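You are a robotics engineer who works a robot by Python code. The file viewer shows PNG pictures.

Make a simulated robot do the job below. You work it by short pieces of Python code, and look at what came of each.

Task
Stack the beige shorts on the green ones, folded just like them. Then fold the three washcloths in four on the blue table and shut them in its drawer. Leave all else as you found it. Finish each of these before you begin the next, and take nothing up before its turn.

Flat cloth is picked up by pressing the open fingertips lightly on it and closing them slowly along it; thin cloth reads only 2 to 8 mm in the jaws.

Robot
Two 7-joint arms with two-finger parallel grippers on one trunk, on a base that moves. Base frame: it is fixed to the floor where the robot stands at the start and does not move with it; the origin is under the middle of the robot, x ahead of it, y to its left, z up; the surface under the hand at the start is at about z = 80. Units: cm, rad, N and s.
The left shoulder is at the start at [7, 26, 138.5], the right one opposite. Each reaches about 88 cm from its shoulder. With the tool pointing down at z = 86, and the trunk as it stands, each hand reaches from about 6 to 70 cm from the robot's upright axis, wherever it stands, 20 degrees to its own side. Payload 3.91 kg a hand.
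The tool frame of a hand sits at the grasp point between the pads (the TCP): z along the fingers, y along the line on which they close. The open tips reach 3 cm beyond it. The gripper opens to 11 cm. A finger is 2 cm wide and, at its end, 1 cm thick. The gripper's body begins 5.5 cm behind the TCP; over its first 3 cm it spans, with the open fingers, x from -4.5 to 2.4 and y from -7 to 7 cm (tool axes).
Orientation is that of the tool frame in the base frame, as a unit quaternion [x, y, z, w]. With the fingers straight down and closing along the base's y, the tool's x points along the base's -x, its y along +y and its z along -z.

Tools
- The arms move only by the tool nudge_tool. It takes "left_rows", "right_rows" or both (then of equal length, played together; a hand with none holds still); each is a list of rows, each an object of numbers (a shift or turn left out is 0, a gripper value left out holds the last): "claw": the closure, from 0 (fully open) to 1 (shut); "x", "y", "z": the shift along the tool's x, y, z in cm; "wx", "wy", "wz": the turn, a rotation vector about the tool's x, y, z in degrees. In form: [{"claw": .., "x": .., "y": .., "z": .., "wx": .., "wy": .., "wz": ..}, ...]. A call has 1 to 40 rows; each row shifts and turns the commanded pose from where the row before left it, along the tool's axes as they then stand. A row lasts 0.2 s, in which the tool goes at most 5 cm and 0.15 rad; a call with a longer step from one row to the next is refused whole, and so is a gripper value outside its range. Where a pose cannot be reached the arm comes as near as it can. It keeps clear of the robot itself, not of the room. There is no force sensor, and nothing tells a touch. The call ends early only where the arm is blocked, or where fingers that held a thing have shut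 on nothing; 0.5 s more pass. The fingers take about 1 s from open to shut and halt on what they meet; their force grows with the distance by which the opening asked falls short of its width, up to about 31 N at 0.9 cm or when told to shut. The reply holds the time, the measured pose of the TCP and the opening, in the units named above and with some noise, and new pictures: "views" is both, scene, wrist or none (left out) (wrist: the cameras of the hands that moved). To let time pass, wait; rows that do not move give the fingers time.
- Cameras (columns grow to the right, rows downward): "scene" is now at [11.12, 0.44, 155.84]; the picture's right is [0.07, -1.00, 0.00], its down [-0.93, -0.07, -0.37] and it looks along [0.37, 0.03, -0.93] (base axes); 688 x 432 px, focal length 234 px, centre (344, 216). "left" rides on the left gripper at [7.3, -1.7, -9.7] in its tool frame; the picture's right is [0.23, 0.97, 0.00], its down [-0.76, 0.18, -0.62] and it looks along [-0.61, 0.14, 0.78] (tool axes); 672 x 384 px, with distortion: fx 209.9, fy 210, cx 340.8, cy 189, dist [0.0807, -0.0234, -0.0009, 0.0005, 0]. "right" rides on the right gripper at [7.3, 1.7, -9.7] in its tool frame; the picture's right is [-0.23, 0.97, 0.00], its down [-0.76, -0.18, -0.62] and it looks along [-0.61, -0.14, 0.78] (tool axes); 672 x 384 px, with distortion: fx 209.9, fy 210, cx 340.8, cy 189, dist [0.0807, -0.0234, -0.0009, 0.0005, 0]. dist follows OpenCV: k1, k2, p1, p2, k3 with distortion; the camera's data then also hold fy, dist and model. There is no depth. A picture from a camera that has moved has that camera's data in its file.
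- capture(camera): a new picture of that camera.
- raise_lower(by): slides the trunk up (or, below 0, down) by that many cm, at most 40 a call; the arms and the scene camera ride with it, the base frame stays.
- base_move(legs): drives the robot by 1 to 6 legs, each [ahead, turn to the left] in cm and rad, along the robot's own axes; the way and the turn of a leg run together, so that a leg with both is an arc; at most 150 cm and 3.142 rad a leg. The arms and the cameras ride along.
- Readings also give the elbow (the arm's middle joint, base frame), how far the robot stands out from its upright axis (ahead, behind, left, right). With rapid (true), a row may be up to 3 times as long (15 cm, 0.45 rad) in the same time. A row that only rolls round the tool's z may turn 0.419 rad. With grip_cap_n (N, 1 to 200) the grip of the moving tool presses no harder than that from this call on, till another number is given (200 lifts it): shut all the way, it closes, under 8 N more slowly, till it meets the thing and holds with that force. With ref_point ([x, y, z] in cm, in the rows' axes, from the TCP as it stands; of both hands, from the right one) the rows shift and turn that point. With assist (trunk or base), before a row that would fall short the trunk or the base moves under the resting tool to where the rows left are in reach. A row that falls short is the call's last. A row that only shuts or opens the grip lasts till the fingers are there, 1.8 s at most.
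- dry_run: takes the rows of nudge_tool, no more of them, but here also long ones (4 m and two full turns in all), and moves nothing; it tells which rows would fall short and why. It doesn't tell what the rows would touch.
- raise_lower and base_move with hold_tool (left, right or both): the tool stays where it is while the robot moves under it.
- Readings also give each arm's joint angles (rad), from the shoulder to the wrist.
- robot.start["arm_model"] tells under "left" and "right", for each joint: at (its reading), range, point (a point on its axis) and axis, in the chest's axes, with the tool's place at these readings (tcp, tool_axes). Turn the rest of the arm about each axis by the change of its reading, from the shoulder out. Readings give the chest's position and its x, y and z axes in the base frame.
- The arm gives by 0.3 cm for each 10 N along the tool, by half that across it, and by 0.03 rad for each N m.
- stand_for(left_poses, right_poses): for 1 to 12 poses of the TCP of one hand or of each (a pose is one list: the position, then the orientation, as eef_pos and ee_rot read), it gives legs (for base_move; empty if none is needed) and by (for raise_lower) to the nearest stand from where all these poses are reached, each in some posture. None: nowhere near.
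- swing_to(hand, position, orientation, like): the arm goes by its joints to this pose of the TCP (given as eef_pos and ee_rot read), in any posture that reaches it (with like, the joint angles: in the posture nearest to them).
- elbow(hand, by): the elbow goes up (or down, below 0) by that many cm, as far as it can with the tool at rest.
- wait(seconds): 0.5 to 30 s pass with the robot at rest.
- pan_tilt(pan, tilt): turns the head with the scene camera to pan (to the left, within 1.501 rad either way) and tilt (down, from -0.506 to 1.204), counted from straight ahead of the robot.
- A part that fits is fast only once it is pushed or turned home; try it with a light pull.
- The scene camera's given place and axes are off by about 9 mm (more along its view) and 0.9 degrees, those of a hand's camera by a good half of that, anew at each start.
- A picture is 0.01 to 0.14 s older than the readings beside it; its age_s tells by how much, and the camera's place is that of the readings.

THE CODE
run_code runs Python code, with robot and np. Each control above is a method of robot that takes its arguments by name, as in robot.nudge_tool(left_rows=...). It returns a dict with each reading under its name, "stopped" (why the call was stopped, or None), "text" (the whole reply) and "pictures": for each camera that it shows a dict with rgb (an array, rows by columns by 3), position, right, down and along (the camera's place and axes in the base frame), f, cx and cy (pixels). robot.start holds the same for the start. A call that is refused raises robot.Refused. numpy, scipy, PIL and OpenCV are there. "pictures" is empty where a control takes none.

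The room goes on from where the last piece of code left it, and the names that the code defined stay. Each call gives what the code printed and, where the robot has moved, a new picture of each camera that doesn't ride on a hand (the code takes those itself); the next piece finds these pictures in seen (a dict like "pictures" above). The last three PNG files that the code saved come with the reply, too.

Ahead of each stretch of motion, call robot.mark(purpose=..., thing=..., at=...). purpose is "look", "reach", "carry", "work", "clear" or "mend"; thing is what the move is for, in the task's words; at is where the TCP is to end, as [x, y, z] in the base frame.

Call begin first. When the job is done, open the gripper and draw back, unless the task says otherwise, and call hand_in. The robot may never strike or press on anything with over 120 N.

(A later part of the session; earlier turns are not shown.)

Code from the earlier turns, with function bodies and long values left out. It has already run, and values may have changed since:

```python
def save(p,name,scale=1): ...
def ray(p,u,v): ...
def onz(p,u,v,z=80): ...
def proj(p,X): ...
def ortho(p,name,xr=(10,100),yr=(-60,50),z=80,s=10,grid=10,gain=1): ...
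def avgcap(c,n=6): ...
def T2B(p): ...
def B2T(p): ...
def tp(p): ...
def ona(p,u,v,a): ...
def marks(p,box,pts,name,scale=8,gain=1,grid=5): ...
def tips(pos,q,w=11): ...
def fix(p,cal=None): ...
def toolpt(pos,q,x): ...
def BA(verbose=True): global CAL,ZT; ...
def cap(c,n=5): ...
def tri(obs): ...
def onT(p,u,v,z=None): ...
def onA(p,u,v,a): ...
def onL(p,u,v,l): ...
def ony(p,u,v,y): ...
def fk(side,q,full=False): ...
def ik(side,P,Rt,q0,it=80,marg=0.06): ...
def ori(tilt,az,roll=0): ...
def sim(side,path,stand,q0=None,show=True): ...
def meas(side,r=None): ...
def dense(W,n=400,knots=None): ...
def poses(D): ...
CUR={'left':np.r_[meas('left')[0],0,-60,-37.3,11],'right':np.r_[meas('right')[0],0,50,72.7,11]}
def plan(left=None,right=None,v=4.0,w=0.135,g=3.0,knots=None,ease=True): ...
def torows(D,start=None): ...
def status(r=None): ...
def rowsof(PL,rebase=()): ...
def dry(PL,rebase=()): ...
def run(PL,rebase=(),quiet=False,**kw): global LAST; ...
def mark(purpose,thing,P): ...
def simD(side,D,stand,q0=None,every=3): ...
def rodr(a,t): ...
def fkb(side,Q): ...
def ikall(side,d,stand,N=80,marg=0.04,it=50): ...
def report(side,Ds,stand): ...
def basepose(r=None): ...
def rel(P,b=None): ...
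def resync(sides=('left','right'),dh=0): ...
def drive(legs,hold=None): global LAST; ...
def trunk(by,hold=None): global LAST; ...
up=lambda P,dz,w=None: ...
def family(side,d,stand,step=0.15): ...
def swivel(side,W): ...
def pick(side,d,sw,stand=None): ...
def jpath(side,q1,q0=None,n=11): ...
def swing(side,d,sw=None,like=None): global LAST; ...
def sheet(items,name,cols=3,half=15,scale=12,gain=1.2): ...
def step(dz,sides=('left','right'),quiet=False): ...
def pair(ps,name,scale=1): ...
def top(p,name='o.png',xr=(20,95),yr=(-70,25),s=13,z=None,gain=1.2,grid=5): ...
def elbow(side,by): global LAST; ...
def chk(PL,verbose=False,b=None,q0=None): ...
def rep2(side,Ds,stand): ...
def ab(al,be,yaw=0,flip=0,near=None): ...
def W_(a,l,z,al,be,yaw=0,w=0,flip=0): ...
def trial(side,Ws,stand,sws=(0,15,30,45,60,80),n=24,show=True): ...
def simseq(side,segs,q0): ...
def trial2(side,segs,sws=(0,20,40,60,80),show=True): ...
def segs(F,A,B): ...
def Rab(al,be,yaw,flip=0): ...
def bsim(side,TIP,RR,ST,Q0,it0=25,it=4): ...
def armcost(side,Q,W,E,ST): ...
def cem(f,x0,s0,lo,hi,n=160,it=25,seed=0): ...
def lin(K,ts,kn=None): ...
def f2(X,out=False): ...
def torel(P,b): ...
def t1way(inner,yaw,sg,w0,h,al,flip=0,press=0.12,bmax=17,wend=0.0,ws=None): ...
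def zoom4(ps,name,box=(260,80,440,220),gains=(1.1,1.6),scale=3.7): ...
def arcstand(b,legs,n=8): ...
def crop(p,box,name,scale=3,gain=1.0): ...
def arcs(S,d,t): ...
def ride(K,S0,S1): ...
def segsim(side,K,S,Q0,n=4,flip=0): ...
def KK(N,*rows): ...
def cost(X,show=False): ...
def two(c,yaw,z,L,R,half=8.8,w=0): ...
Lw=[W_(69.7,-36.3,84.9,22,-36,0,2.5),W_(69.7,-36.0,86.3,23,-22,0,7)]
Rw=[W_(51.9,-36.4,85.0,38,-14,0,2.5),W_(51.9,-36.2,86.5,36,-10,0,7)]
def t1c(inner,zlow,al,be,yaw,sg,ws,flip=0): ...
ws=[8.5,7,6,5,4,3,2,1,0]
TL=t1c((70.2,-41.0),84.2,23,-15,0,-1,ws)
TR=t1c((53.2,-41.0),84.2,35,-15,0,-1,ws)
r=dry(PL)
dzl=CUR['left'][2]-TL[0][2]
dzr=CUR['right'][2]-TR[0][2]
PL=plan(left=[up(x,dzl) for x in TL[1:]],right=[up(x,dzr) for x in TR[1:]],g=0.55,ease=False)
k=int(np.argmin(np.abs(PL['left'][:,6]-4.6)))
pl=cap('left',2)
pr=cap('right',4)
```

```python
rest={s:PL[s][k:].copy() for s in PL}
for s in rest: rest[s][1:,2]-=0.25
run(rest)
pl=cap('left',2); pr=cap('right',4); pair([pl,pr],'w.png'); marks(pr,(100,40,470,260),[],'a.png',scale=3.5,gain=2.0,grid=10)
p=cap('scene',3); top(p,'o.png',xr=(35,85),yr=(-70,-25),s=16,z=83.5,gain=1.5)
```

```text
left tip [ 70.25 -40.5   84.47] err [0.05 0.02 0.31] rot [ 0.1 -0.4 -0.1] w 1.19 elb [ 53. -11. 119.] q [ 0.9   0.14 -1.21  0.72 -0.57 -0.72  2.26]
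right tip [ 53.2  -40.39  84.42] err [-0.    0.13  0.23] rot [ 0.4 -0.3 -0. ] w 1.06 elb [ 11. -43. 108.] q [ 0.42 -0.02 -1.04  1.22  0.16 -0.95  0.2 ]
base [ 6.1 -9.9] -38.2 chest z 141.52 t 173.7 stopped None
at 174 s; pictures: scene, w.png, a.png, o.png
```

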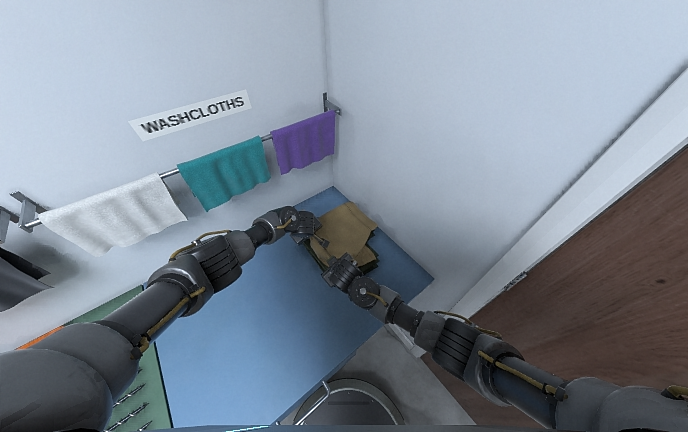

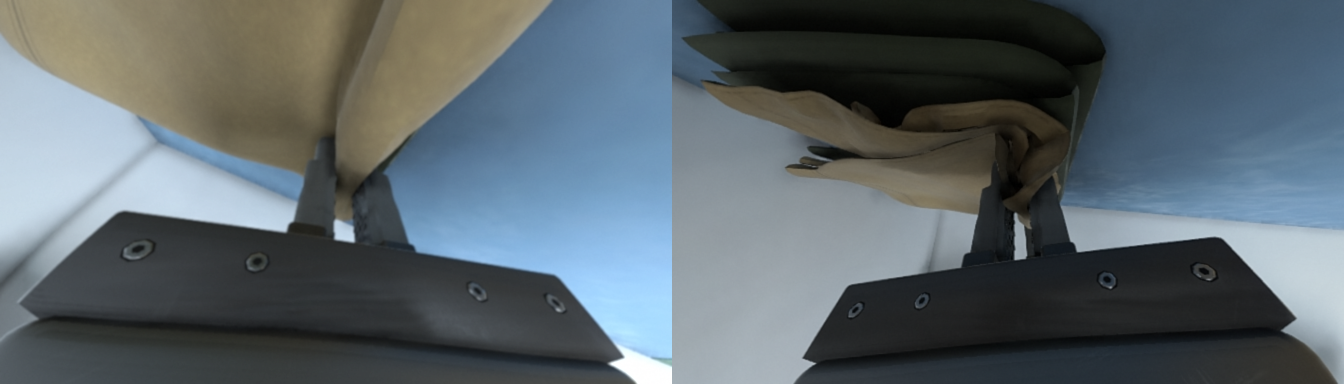

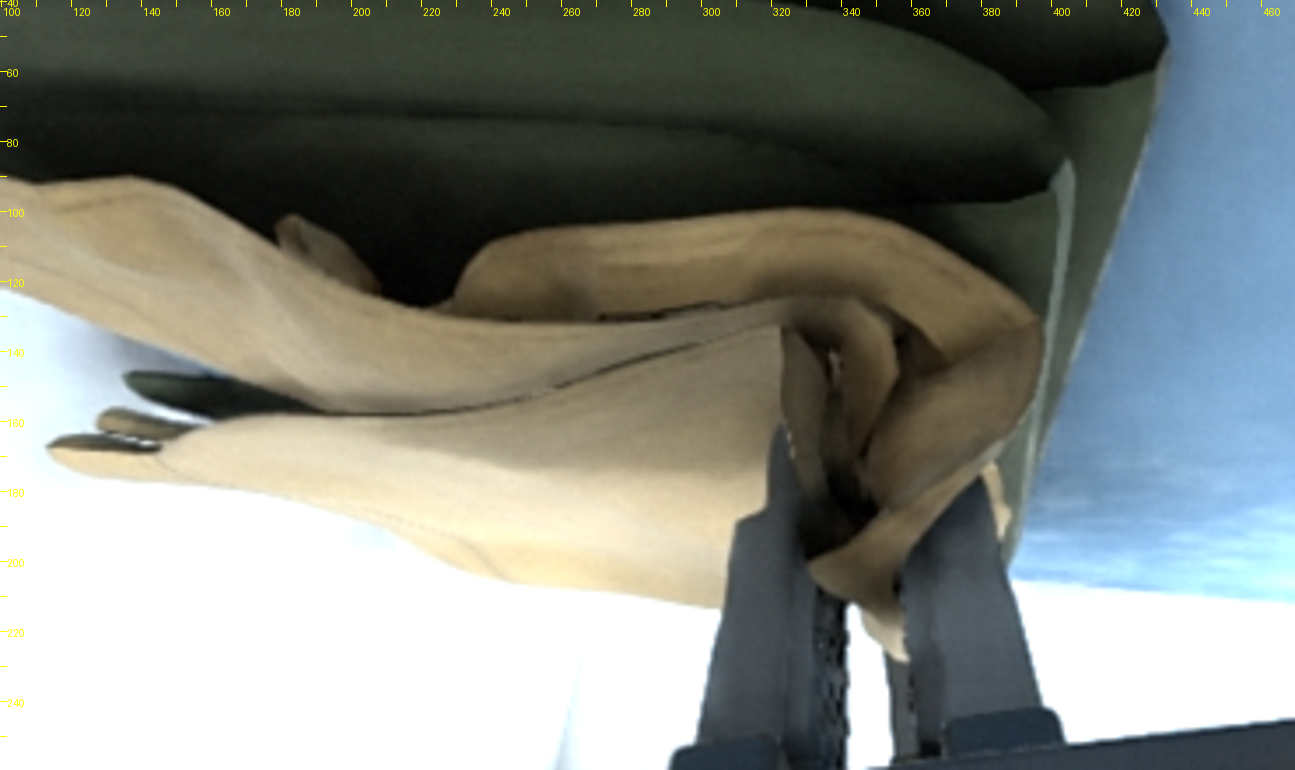

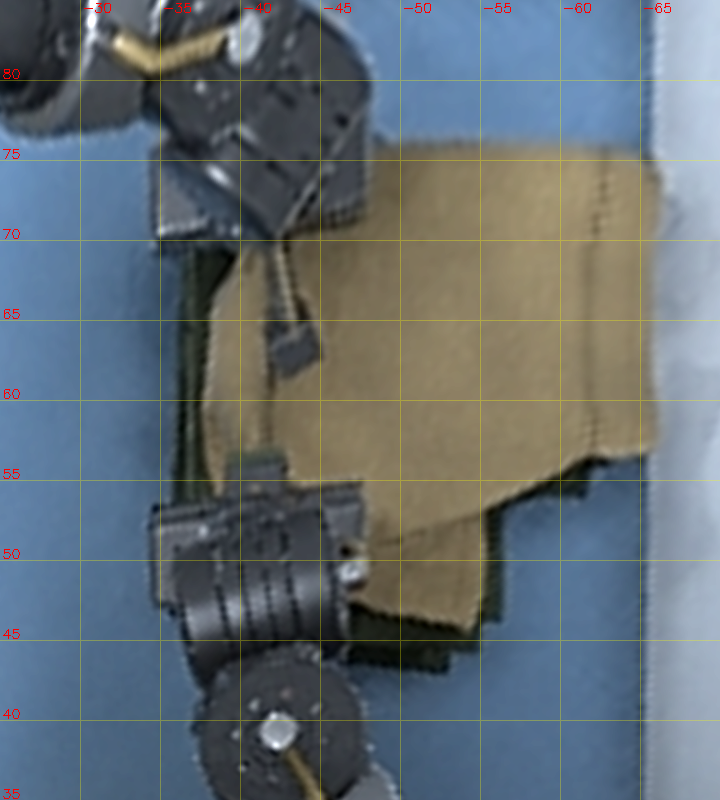

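```python
Lw=[W_(70.2,-42.2,88,23,-28,0),W_(70.2,-49,95.5,24,-42,0),W_(70.2,-57.6,104,24,-50,0)]
Rw=[W_(53.0,-42.2,88,37,-16,0),W_(52.9,-49,95.5,40,-20,0),W_(52.8,-57.6,104,42,-26,0)]
PL=plan(left=Lw,right=Rw,v=2.0)
ok=chk(PL); r=dry(PL)
if 'every row' in r['text']:
    mark('mend','beige shorts',W_(70.2,-39,84.8,22,-44,0)); run(PL)
    p=cap('scene',3); pl=cap('left',2); pr=cap('right',2); pair([pl,pr],'w.png'); marks(p,(310,165,410,275),[],'c.png',scale=9,gain=1.5)
```

```text
left n 15 err 0.0 elbow l -13..-5 zmin 118 end [ 54. -13. 122.] wrist lmin -42 amax 62 camz 93.6 j2min 0.11 margin j2 0.51 qend [ 1.01  0.11 -1.1   0.93 -0.32 -0.57  2.35]
right n 15 err 0.0 elbow l -51..-42 zmin 108 end [  8. -51. 110.] wrist lmin -52 amax 41 camz 90.0 j2min -0.02 margin j2 0.40 qend [ 0.51  0.18 -0.61  1.67 -0.24 -1.2   0.09]
rows 15
every row is in reach
left tip [ 70.09 -57.84 103.97] err [-0.11 -0.24 -0.03] rot [ 0.3  0.  -0.2] w 1.18 elb [ 54. -13. 123.] q [ 1.01  0.11 -1.12  0.94 -0.33 -0.57  2.37]
right tip [ 52.95 -57.75 103.85] err [ 0.15 -0.15 -0.15] rot [ 0.2  0.3 -0.1] w 0.86 elb [  9. -51. 110.] q [ 0.5   0.18 -0.6   1.67 -0.24 -1.21  0.08]
base [ 6.1 -9.9] -38.0 chest z 141.55 t 177.2 stopped None
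at 178 s; pictures: scene, w.png, c.png
```

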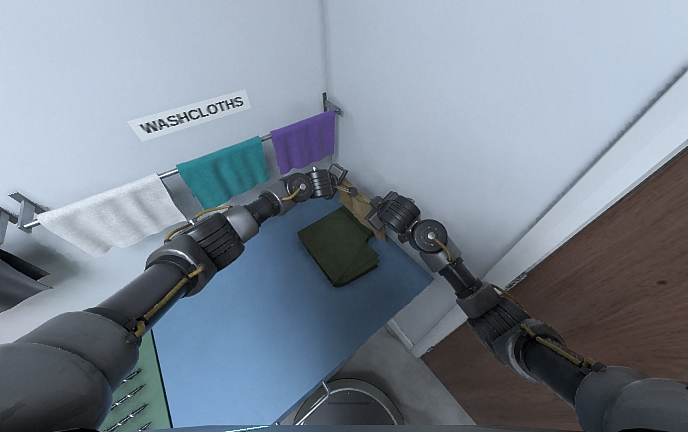

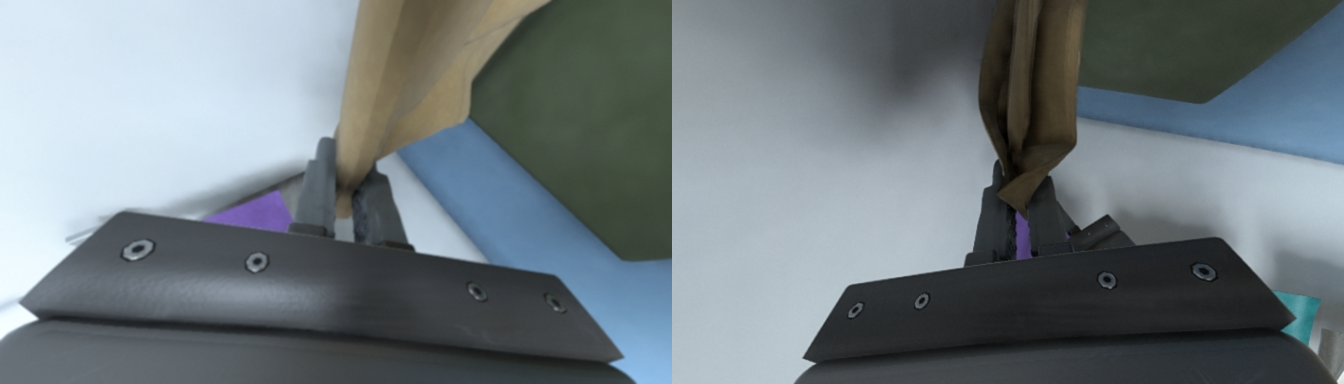

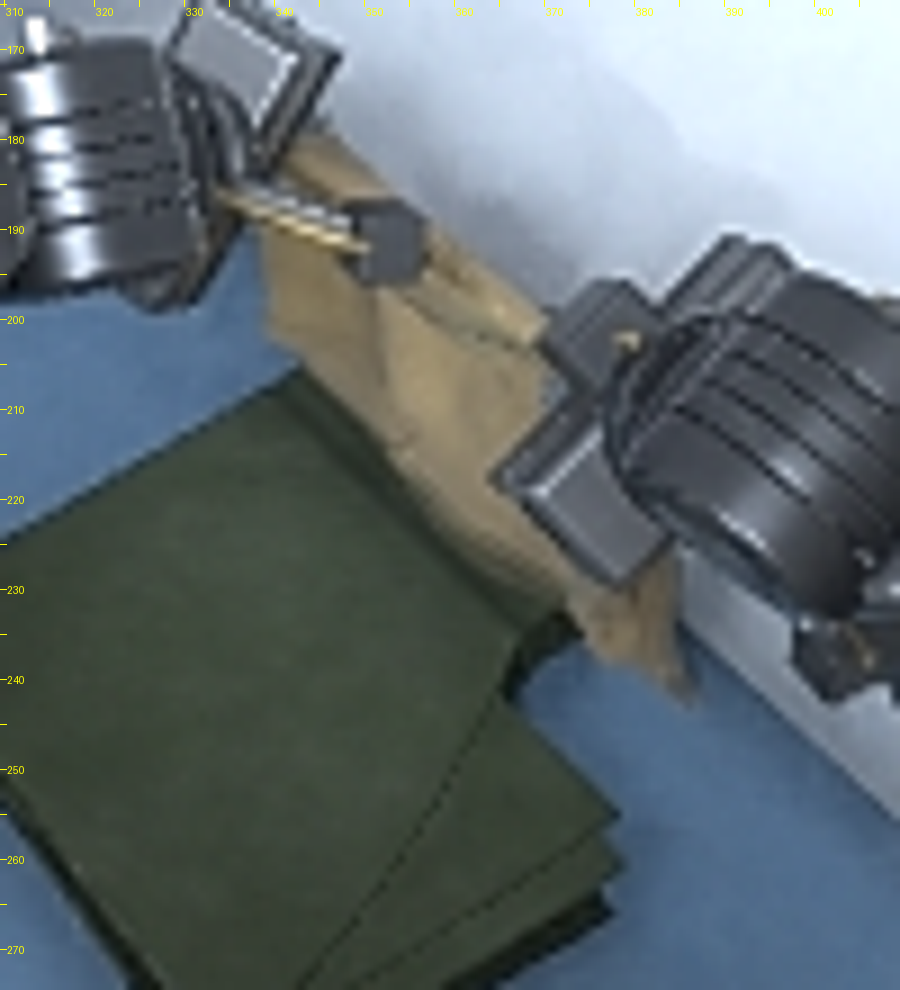

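```python
Lw=[W_(70.2,-56.8,101.6,24,-49,0),W_(70.2,-52.3,98.4,24,-48,0),W_(70.1,-45.8,92.4,23,-46,0),W_(70.1,-41.0,87.6,22,-45,0),W_(70.0,-39.2,85.6,22,-45,0)]
Rw=[W_(52.7,-56.8,101.6,42,-25,0),W_(52.7,-52.3,98.4,42,-23,0),W_(52.6,-45.8,92.4,41,-20,0),W_(52.6,-41.0,87.6,39,-20,0),W_(52.5,-39.2,85.8,38,-20,0)]
PL=plan(left=Lw,right=Rw,v=1.7)
ok=chk(PL); r=dry(PL)
if 'every row' in r['text']:
    run(PL)
    p=cap('scene',4); pl=cap('left',2); pr=cap('right',4); pair([pl,pr],'w.png'); marks(pr,(10,0,440,240),[],'a.png',scale=3.2,gain=2.0,grid=10); top(p,'o.png',xr=(35,85),yr=(-70,-25),s=20,z=83.7,gain=1.5)
```

```text
left n 17 err 0.0 elbow l -13..2 zmin 115 end [ 54.   2. 115.] wrist lmin -42 amax 62 camz 93.6 j2min 0.12 margin j2 0.52 qend [ 0.7   0.42 -1.25  1.1  -0.11 -0.38  2.28]
right n 17 err 0.0 elbow l -51..-43 zmin 108 end [ 10. -43. 108.] wrist lmin -52 amax 39 camz 90.6 j2min 0.01 margin j2 0.41 qend [ 0.43  0.01 -1.21  1.28  0.37 -0.98  0.12]
rows 17
every row is in reach
left tip [ 69.89 -39.41  85.66] err [-0.11 -0.21  0.06] rot [-0.3  0.2  0.1] w 1.18 elb [ 54.   1. 115.] q [ 0.69  0.41 -1.23  1.1  -0.11 -0.39  2.28]
right tip [ 52.64 -39.38  85.85] err [ 0.14 -0.18  0.05] rot [-0.2 -0.   0.1] w 0.85 elb [ 10. -43. 108.] q [ 0.43  0.   -1.19  1.28  0.37 -0.97  0.1 ]
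base [ 6.1 -9.9] -38.2 chest z 141.49 t 183.7 stopped None
at 184 s; pictures: scene, w.png, a.png, o.png
```

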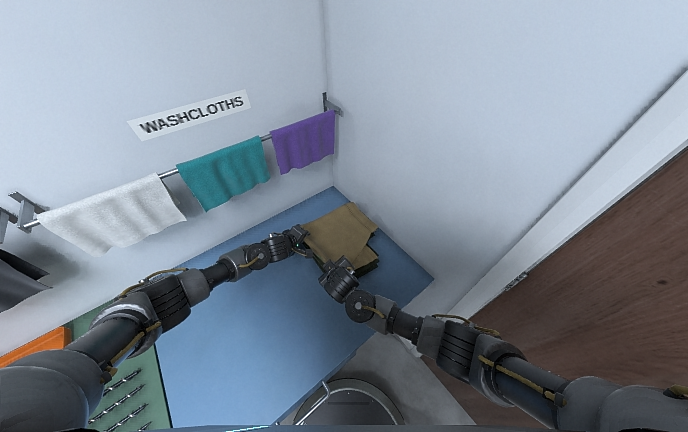

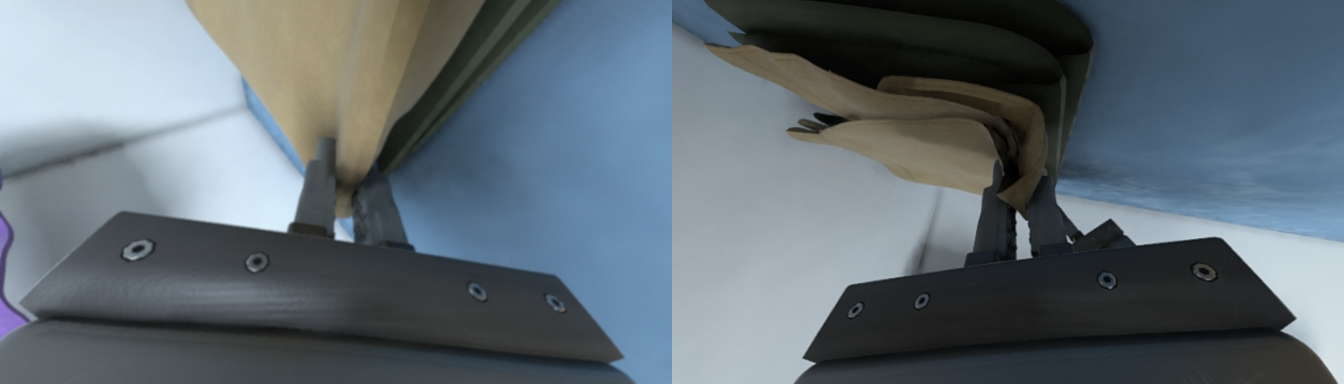

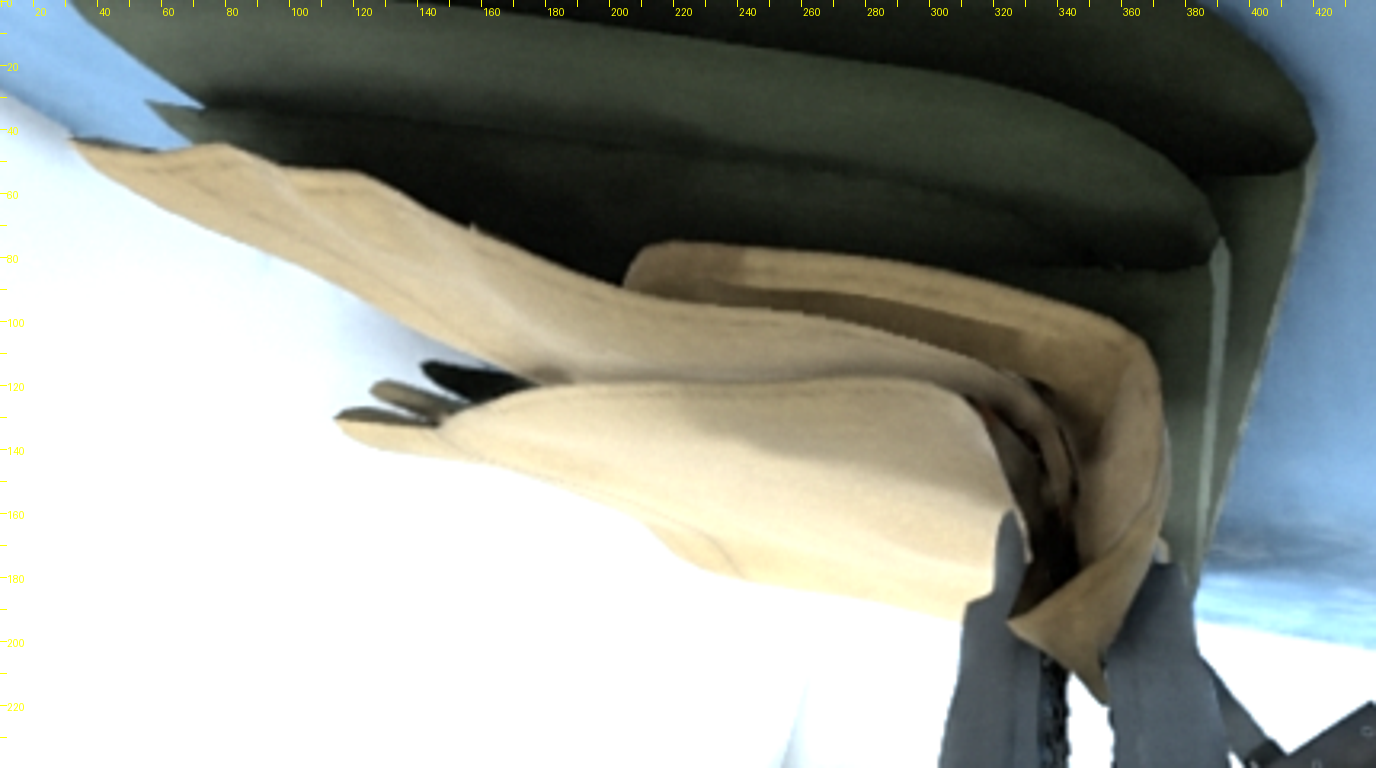

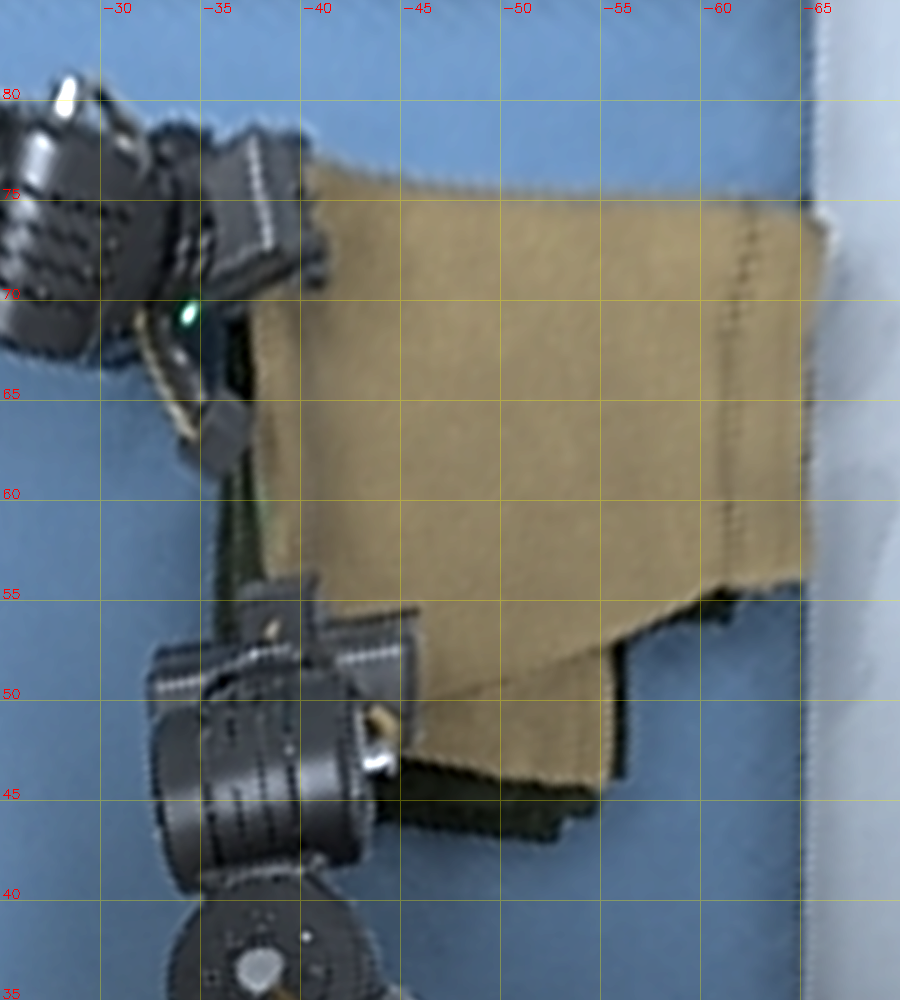

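```python
Lw=[W_(70.0,-38.6,85.7,22,-38,0,2.8),W_(70.1,-37.5,87.2,23,-20,0,8.5)]
Rw=[W_(52.6,-38.6,85.9,38,-17,0,2.8),W_(52.9,-37.5,87.4,36,-14,0,8.5)]
PL=plan(left=Lw,right=Rw,v=1.3,g=1.2)
ok=chk(PL); r=dry(PL)
if 'every row' in r['text']:
    mark('clear','beige shorts',Lw[-1]); run(PL)
    p=cap('scene',4); pl=cap('left',2); pr=cap('right',4); pair([pl,pr],'w.png'); marks(pr,(10,0,440,220),[],'a.png',scale=3.2,gain=2.0,grid=10); top(p,'o.png',xr=(35,85),yr=(-70,-25),s=20,z=84,gain=1.5)
```

```text
left n 9 err 0.0 elbow l -4..2 zmin 115 end [ 56.  -4. 118.] wrist lmin -31 amax 63 camz 93.6 j2min 0.33 margin j7 0.62 qend [ 0.85  0.33 -1.18  1.09 -0.62 -0.79  2.38]
right n 9 err 0.0 elbow l -43..-42 zmin 107 end [ 10. -42. 107.] wrist lmin -34 amax 40 camz 90.6 j2min -0.02 margin j2 0.38 qend [ 0.39 -0.02 -1.07  1.35  0.24 -1.05  0.13]
  !! right arm may change posture
rows 9
every row is in reach
left tip [ 70.12 -37.55  87.19] err [ 0.02 -0.05 -0.01] rot [-0.1  0.   0. ] w 8.5 elb [ 56.  -4. 118.] q [ 0.85  0.33 -1.18  1.09 -0.62 -0.78  2.38]
right tip [ 52.89 -37.54  87.39] err [-0.01 -0.04 -0.01] rot [-0.  -0.1 -0.2] w 8.53 elb [ 10. -42. 107.] q [ 0.39 -0.02 -1.07  1.35  0.25 -1.05  0.13]
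base [ 6.1 -9.9] -38.0 chest z 141.45 t 186.0 stopped None
at 186 s; pictures: scene, w.png, a.png, o.png
```

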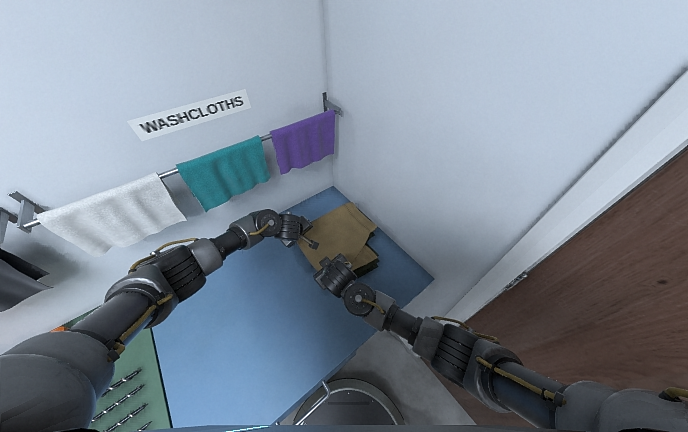

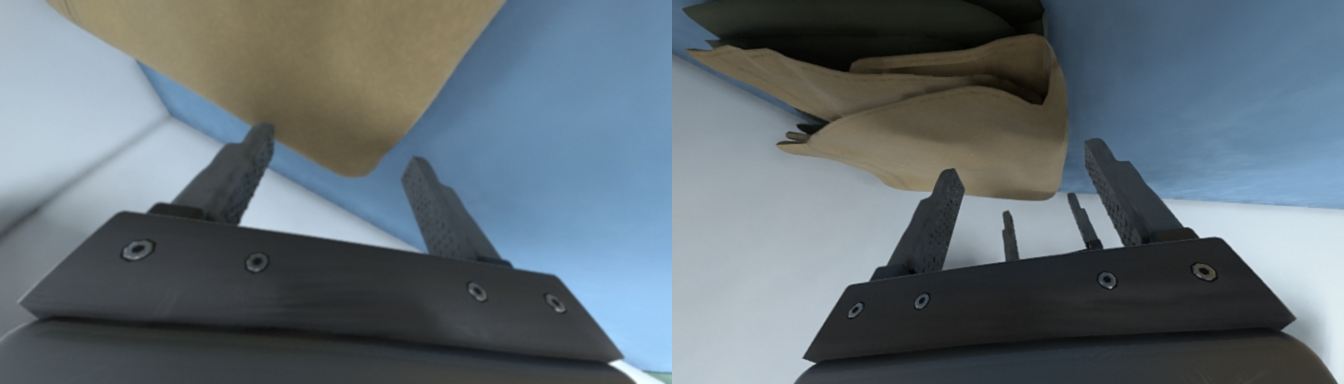

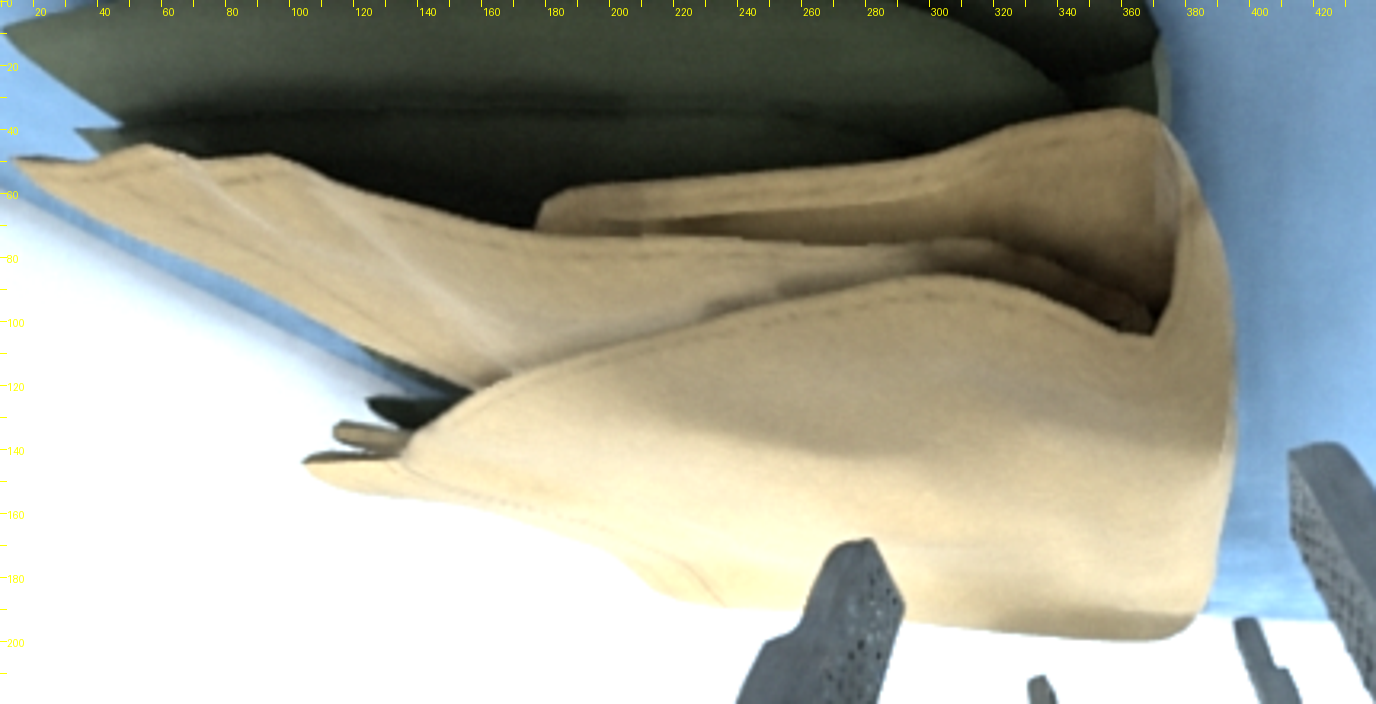

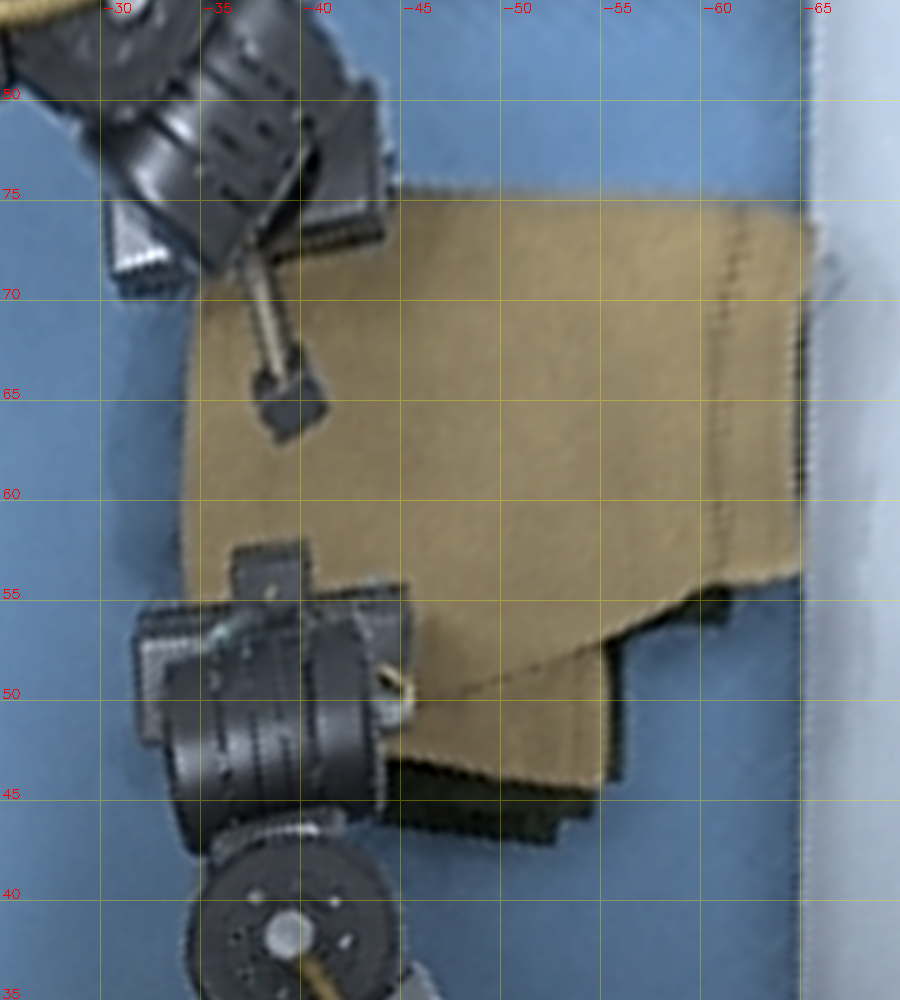

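```python
def t1v(inner,zlow,al,yaw,sg,wb,flip=0): return [t1c(inner,zlow,al,b,yaw,sg,[w],flip)[0] for w,b in wb]
wb=[(10.2,-11),(9,-11),(8,-10.5),(7,-9.5),(6,-8),(5,-7.5),(4,-7.5),(3,-8),(2,-9),(1,-10),(0,-10)]
TL=t1v((70.0,-42.9),84.05,23,0,-1,wb); TR=t1v((53.6,-42.6),83.95,35,0,-1,wb)
PL=plan(left=[up(TL[0],2.2),TL[0]],right=[up(TR[0],2.2),TR[0]],v=1.2,g=1.2)
ok=chk(PL); r=dry(PL)
if 'every row' in r['text']:
    mark('mend','beige shorts',TL[0]); run(PL)
    PL=plan(left=TL[1:],right=TR[1:],g=0.6,ease=False); chk(PL)
    k=int(np.argmin(np.abs(PL['left'][:,6]-4.6))); print(len(PL['left']),k)
    run({s:PL[s][:k+1] for s in PL})
    pl=cap('left',2); pr=cap('right',4); pair([pl,pr],'w.png'); marks(pr,(100,40,470,260),[],'a.png',scale=3.5,gain=2.0,grid=10)
```

```text
left n 5 err 0.0 elbow l -9..-4 zmin 118 end [ 53.  -9. 118.] wrist lmin -34 amax 63 camz 93.0 j2min 0.17 margin j2 0.57 qend [ 0.89  0.17 -1.23  0.77 -0.64 -0.77  2.3 ]
right n 5 err 0.0 elbow l -42..-40 zmin 107 end [ 11. -40. 107.] wrist lmin -35 amax 41 camz 89.6 j2min -0.07 margin j2 0.33 qend [ 0.38 -0.07 -0.97  1.18  0.14 -0.92  0.16]
  !! right arm may change posture
rows 5
every row is in reach
left tip [ 70.07 -37.99  83.59] err [ 0.07 -0.1   0.12] rot [-0.  -0.1 -0. ] w 10.1 elb [ 53. -10. 119.] q [ 0.9   0.17 -1.24  0.76 -0.64 -0.76  2.31]
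right tip [ 53.58 -37.66  83.66] err [-0.02 -0.06  0.11] rot [ 0.1 -0.1  0. ] w 10.03 elb [ 11. -40. 107.] q [ 0.38 -0.08 -0.97  1.18  0.14 -0.92  0.16]
base [ 6.1 -9.9] -38.0 chest z 141.58 t 187.4 stopped None
left n 18 err 0.0 elbow l -17..-10 zmin 119 end [ 50. -17. 121.] wrist lmin -39 amax 62 camz 93.0 j2min -0.04 margin j4 0.36 qend [ 0.97 -0.04 -1.21  0.39 -0.58 -0.66  2.16]
right n 18 err 0.0 elbow l -42..-40 zmin 107 end [ 10. -42. 107.] wrist lmin -40 amax 41 camz 89.6 j2min -0.08 margin j2 0.33 qend [ 0.39 -0.03 -0.84  1.21  0.01 -0.92  0.17]
  !! right arm may change posture
19 10
left tip [ 70.02 -40.48  84.29] err [0.02 0.18 0.15] rot [ 0.3 -0.2 -0.1] w 4.54 elb [ 51. -15. 121.] q [ 0.96  0.01 -1.22  0.48 -0.64 -0.74  2.2 ]
right tip [ 53.58 -40.24  84.3 ] err [-0.02  0.11  0.07] rot [ 0.  -0.2  0.2] w 4.54 elb [ 10. -41. 107.] q [ 0.37 -0.05 -0.82  1.21 -0.02 -0.91  0.18]
base [ 6.1 -9.9] -38.0 chest z 141.57 t 189.8 stopped None
at 190 s; pictures: scene, w.png, a.png
```

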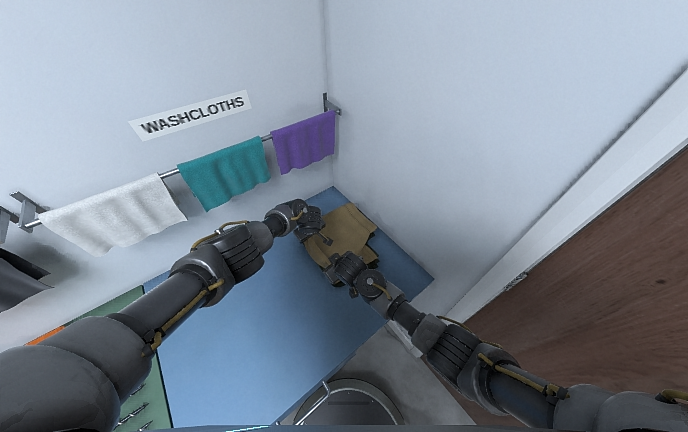

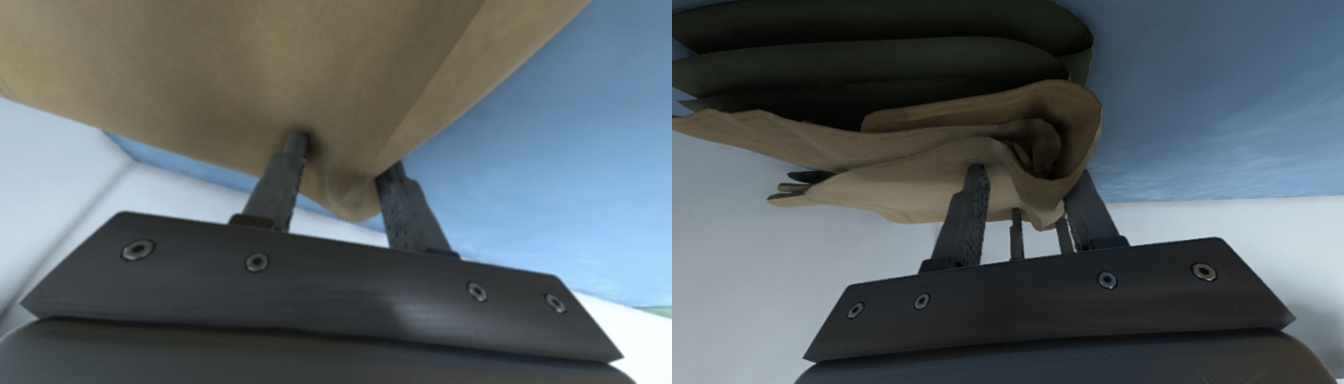

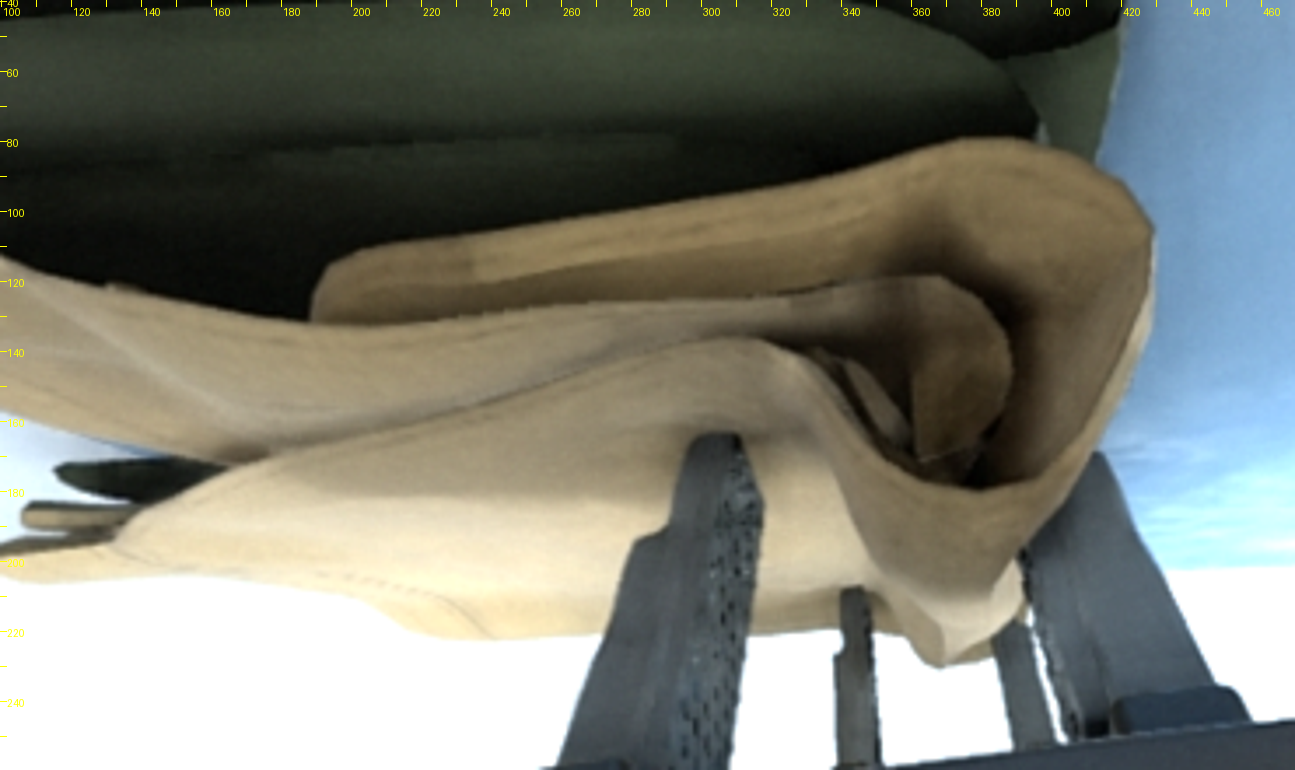

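```python
TL2=t1v((70.0,-42.9),84.1,23,0,-1,[(4,-8.5),(3,-10),(2,-13),(1,-16),(0,-17)]); TR2=t1v((53.6,-42.6),84.0,35,0,-1,[(4,-8),(3,-9),(2,-11),(1,-13),(0,-13)])
PL=plan(left=TL2,right=TR2,g=0.6,ease=False); chk(PL); run(PL)
pl=cap('left',2); pr=cap('right',4); pair([pl,pr],'w.png'); marks(pr,(100,40,470,260),[],'a.png',scale=3.5,gain=2.0,grid=10)
```

```text
left n 8 err 0.0 elbow l -15..-12 zmin 119 end [ 52. -12. 119.] wrist lmin -38 amax 62 camz 93.7 j2min -0.00 margin j2 0.41 qend [ 0.91  0.09 -1.23  0.63 -0.53 -0.66  2.24]
right n 8 err 0.0 elbow l -42..-41 zmin 107 end [ 11. -42. 108.] wrist lmin -39 amax 41 camz 90.4 j2min -0.05 margin j2 0.35 qend [ 0.4  -0.03 -0.91  1.2   0.09 -0.92  0.14]
  !! right arm may change posture
left tip [ 70.01 -42.32  84.58] err [0.01 0.1  0.23] rot [0.1 0.1 0.3] w 1.34 elb [ 52. -12. 119.] q [ 0.91  0.09 -1.21  0.65 -0.54 -0.67  2.24]
right tip [ 53.75 -41.9   84.84] err [0.15 0.21 0.38] rot [ 0.  -0.6  0. ] w 1.18 elb [ 11. -43. 108.] q [ 0.41 -0.02 -0.93  1.21  0.08 -0.92  0.17]
base [ 6.1 -9.9] -38.0 chest z 141.51 t 192.1 stopped None
at 192 s; pictures: scene, w.png, a.png
```

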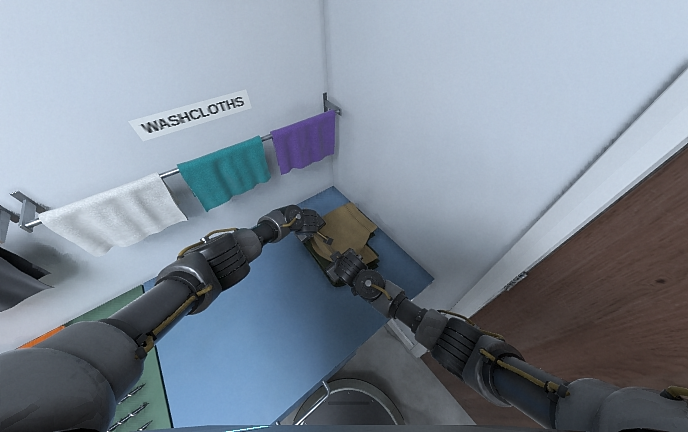

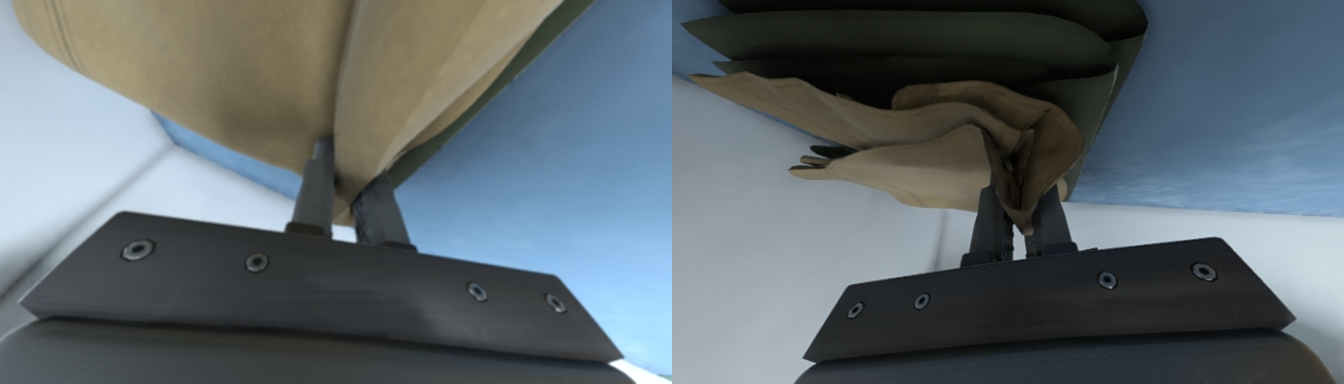

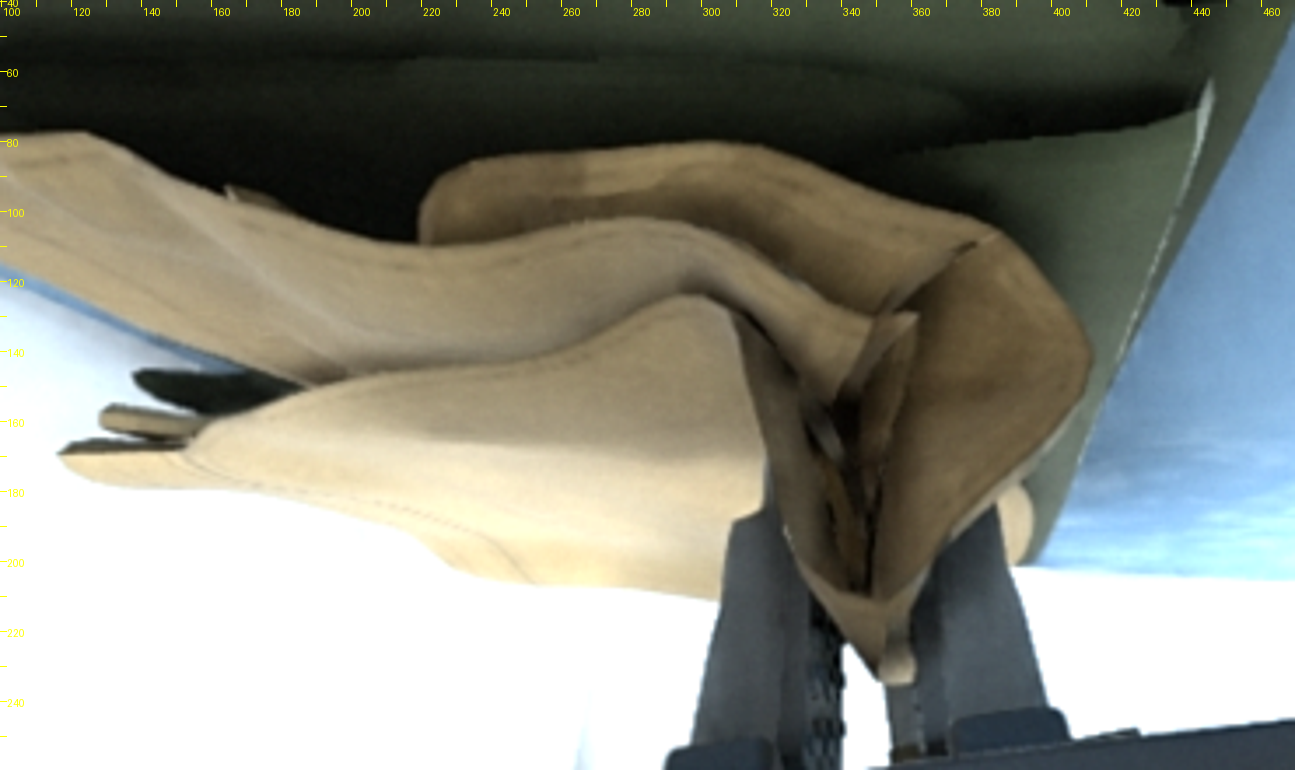

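```python
Lw=[W_(70.1,-44.2,88,23,-30,0),W_(70.2,-51.5,95.7,24,-44,0),W_(70.3,-60.3,104.3,24,-51,0)]
Rw=[W_(53.5,-44.0,88,37,-16,0),W_(53.4,-51.4,95.7,40,-22,0),W_(53.4,-60.3,104.3,42,-28,0)]
PL=plan(left=Lw,right=Rw,v=2.0)
ok=chk(PL); r=dry(PL)
if 'every row' in r['text']:
    mark('mend','beige shorts',W_(70.2,-41,85,22,-44,0)); run(PL)
    p=cap('scene',2); pl=cap('left',2); pr=cap('right',2); pair([pl,pr],'w.png'); marks(p,(320,160,420,270),[],'c.png',scale=9,gain=1.5)
```

```text
left n 15 err 0.0 elbow l -16..-7 zmin 118 end [ 53. -16. 124.] wrist lmin -45 amax 62 camz 93.8 j2min 0.02 margin j2 0.42 qend [ 1.05  0.02 -1.11  0.75 -0.29 -0.49  2.32]
right n 15 err 0.0 elbow l -52..-42 zmin 108 end [  9. -52. 111.] wrist lmin -54 amax 41 camz 90.4 j2min -0.02 margin j2 0.39 qend [ 0.54  0.2  -0.59  1.62 -0.25 -1.16  0.06]
rows 15
every row is in reach
left tip [ 70.03 -60.54 104.11] err [-0.27 -0.24 -0.19] rot [ 0.3  0.4 -0.5] w 1.16 elb [ 53. -16. 124.] q [ 1.05  0.02 -1.13  0.77 -0.3  -0.49  2.35]
right tip [ 53.52 -60.48 104.12] err [ 0.12 -0.18 -0.18] rot [0.3 0.4 0.1] w 1.1 elb [  9. -52. 110.] q [ 0.53  0.19 -0.58  1.62 -0.26 -1.17  0.05]
base [ 6.1 -9.9] -38.0 chest z 141.47 t 195.7 stopped None
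at 196 s; pictures: scene, w.png, c.png
```

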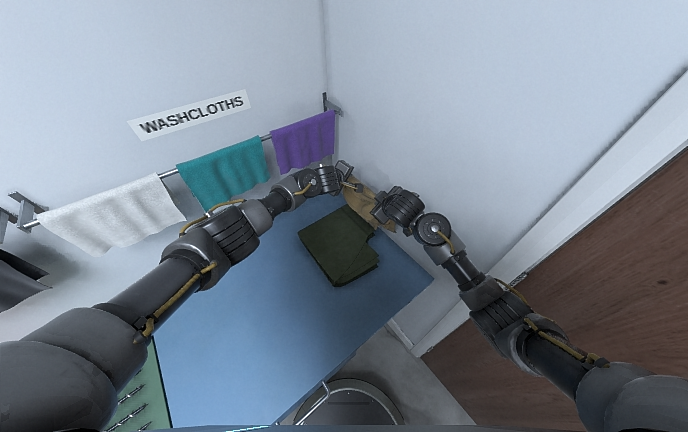

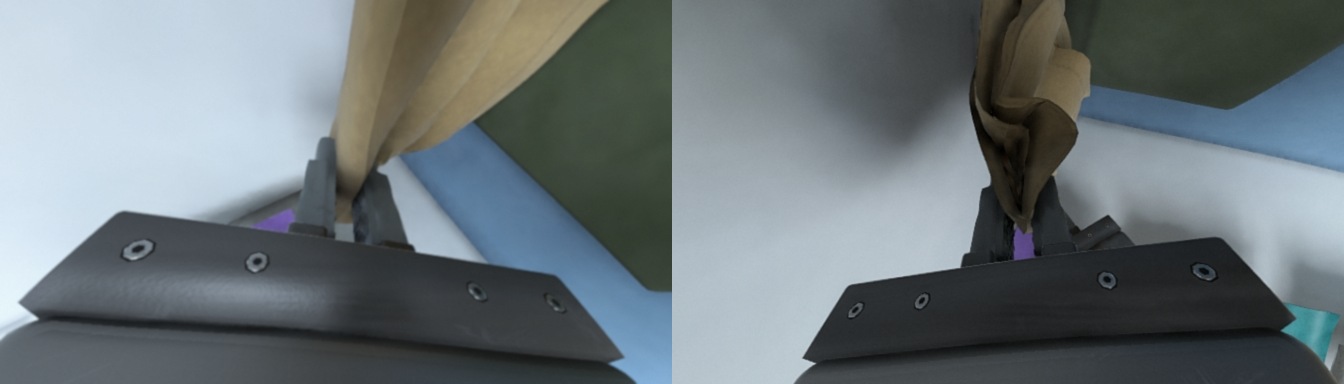

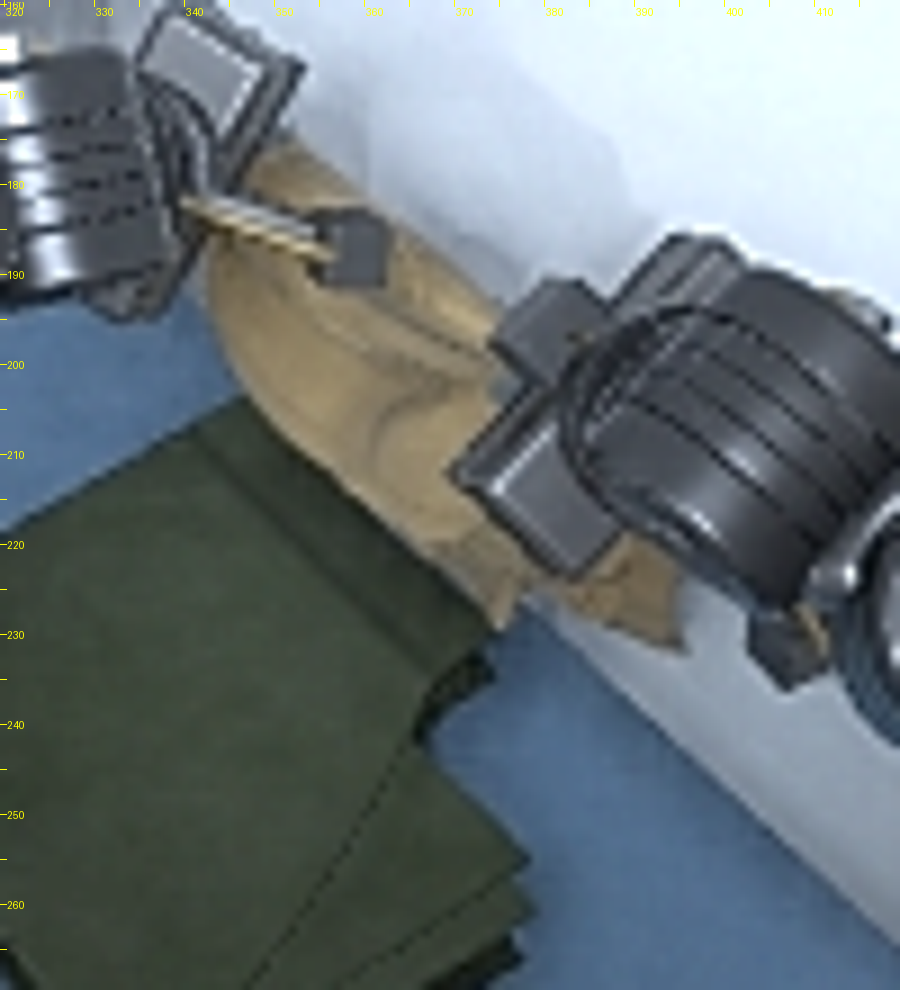

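```python
p=cap('scene',6); pl=cap('left',5); pr=cap('right',6)
marks(p,(330,165,410,245),[],'c.png',scale=12,gain=1.5); marks(pr,(270,0,450,250),[],'a.png',scale=4.5,gain=2.2,grid=10); marks(pl,(300,0,640,240),[],'b.png',scale=3.5,gain=1.2,grid=10)
for l in (-58,-60,-62,-64,-66): print(l,onL(p,395,232,l).round(1),onL(p,375,229,l).round(1),onL(p,347,204,l).round(1))
```

```text
-58 [ 42.7 -58.  100.5] [ 51.1 -58.   93.3] [ 67.4 -58.   93. ]
-60 [ 44.  -60.   97.4] [ 52.8 -60.   89.9] [ 69.9 -60.   89.5]
-62 [ 45.3 -62.   94.3] [ 54.6 -62.   86.4] [ 72.4 -62.   86. ]
-64 [ 46.6 -64.   91.2] [ 56.3 -64.   83. ] [ 74.9 -64.   82.6]
-66 [ 47.9 -66.   88.2] [ 58.  -66.   79.6] [ 77.5 -66.   79.1]
at 196 s; pictures: c.png, a.png, b.png
```

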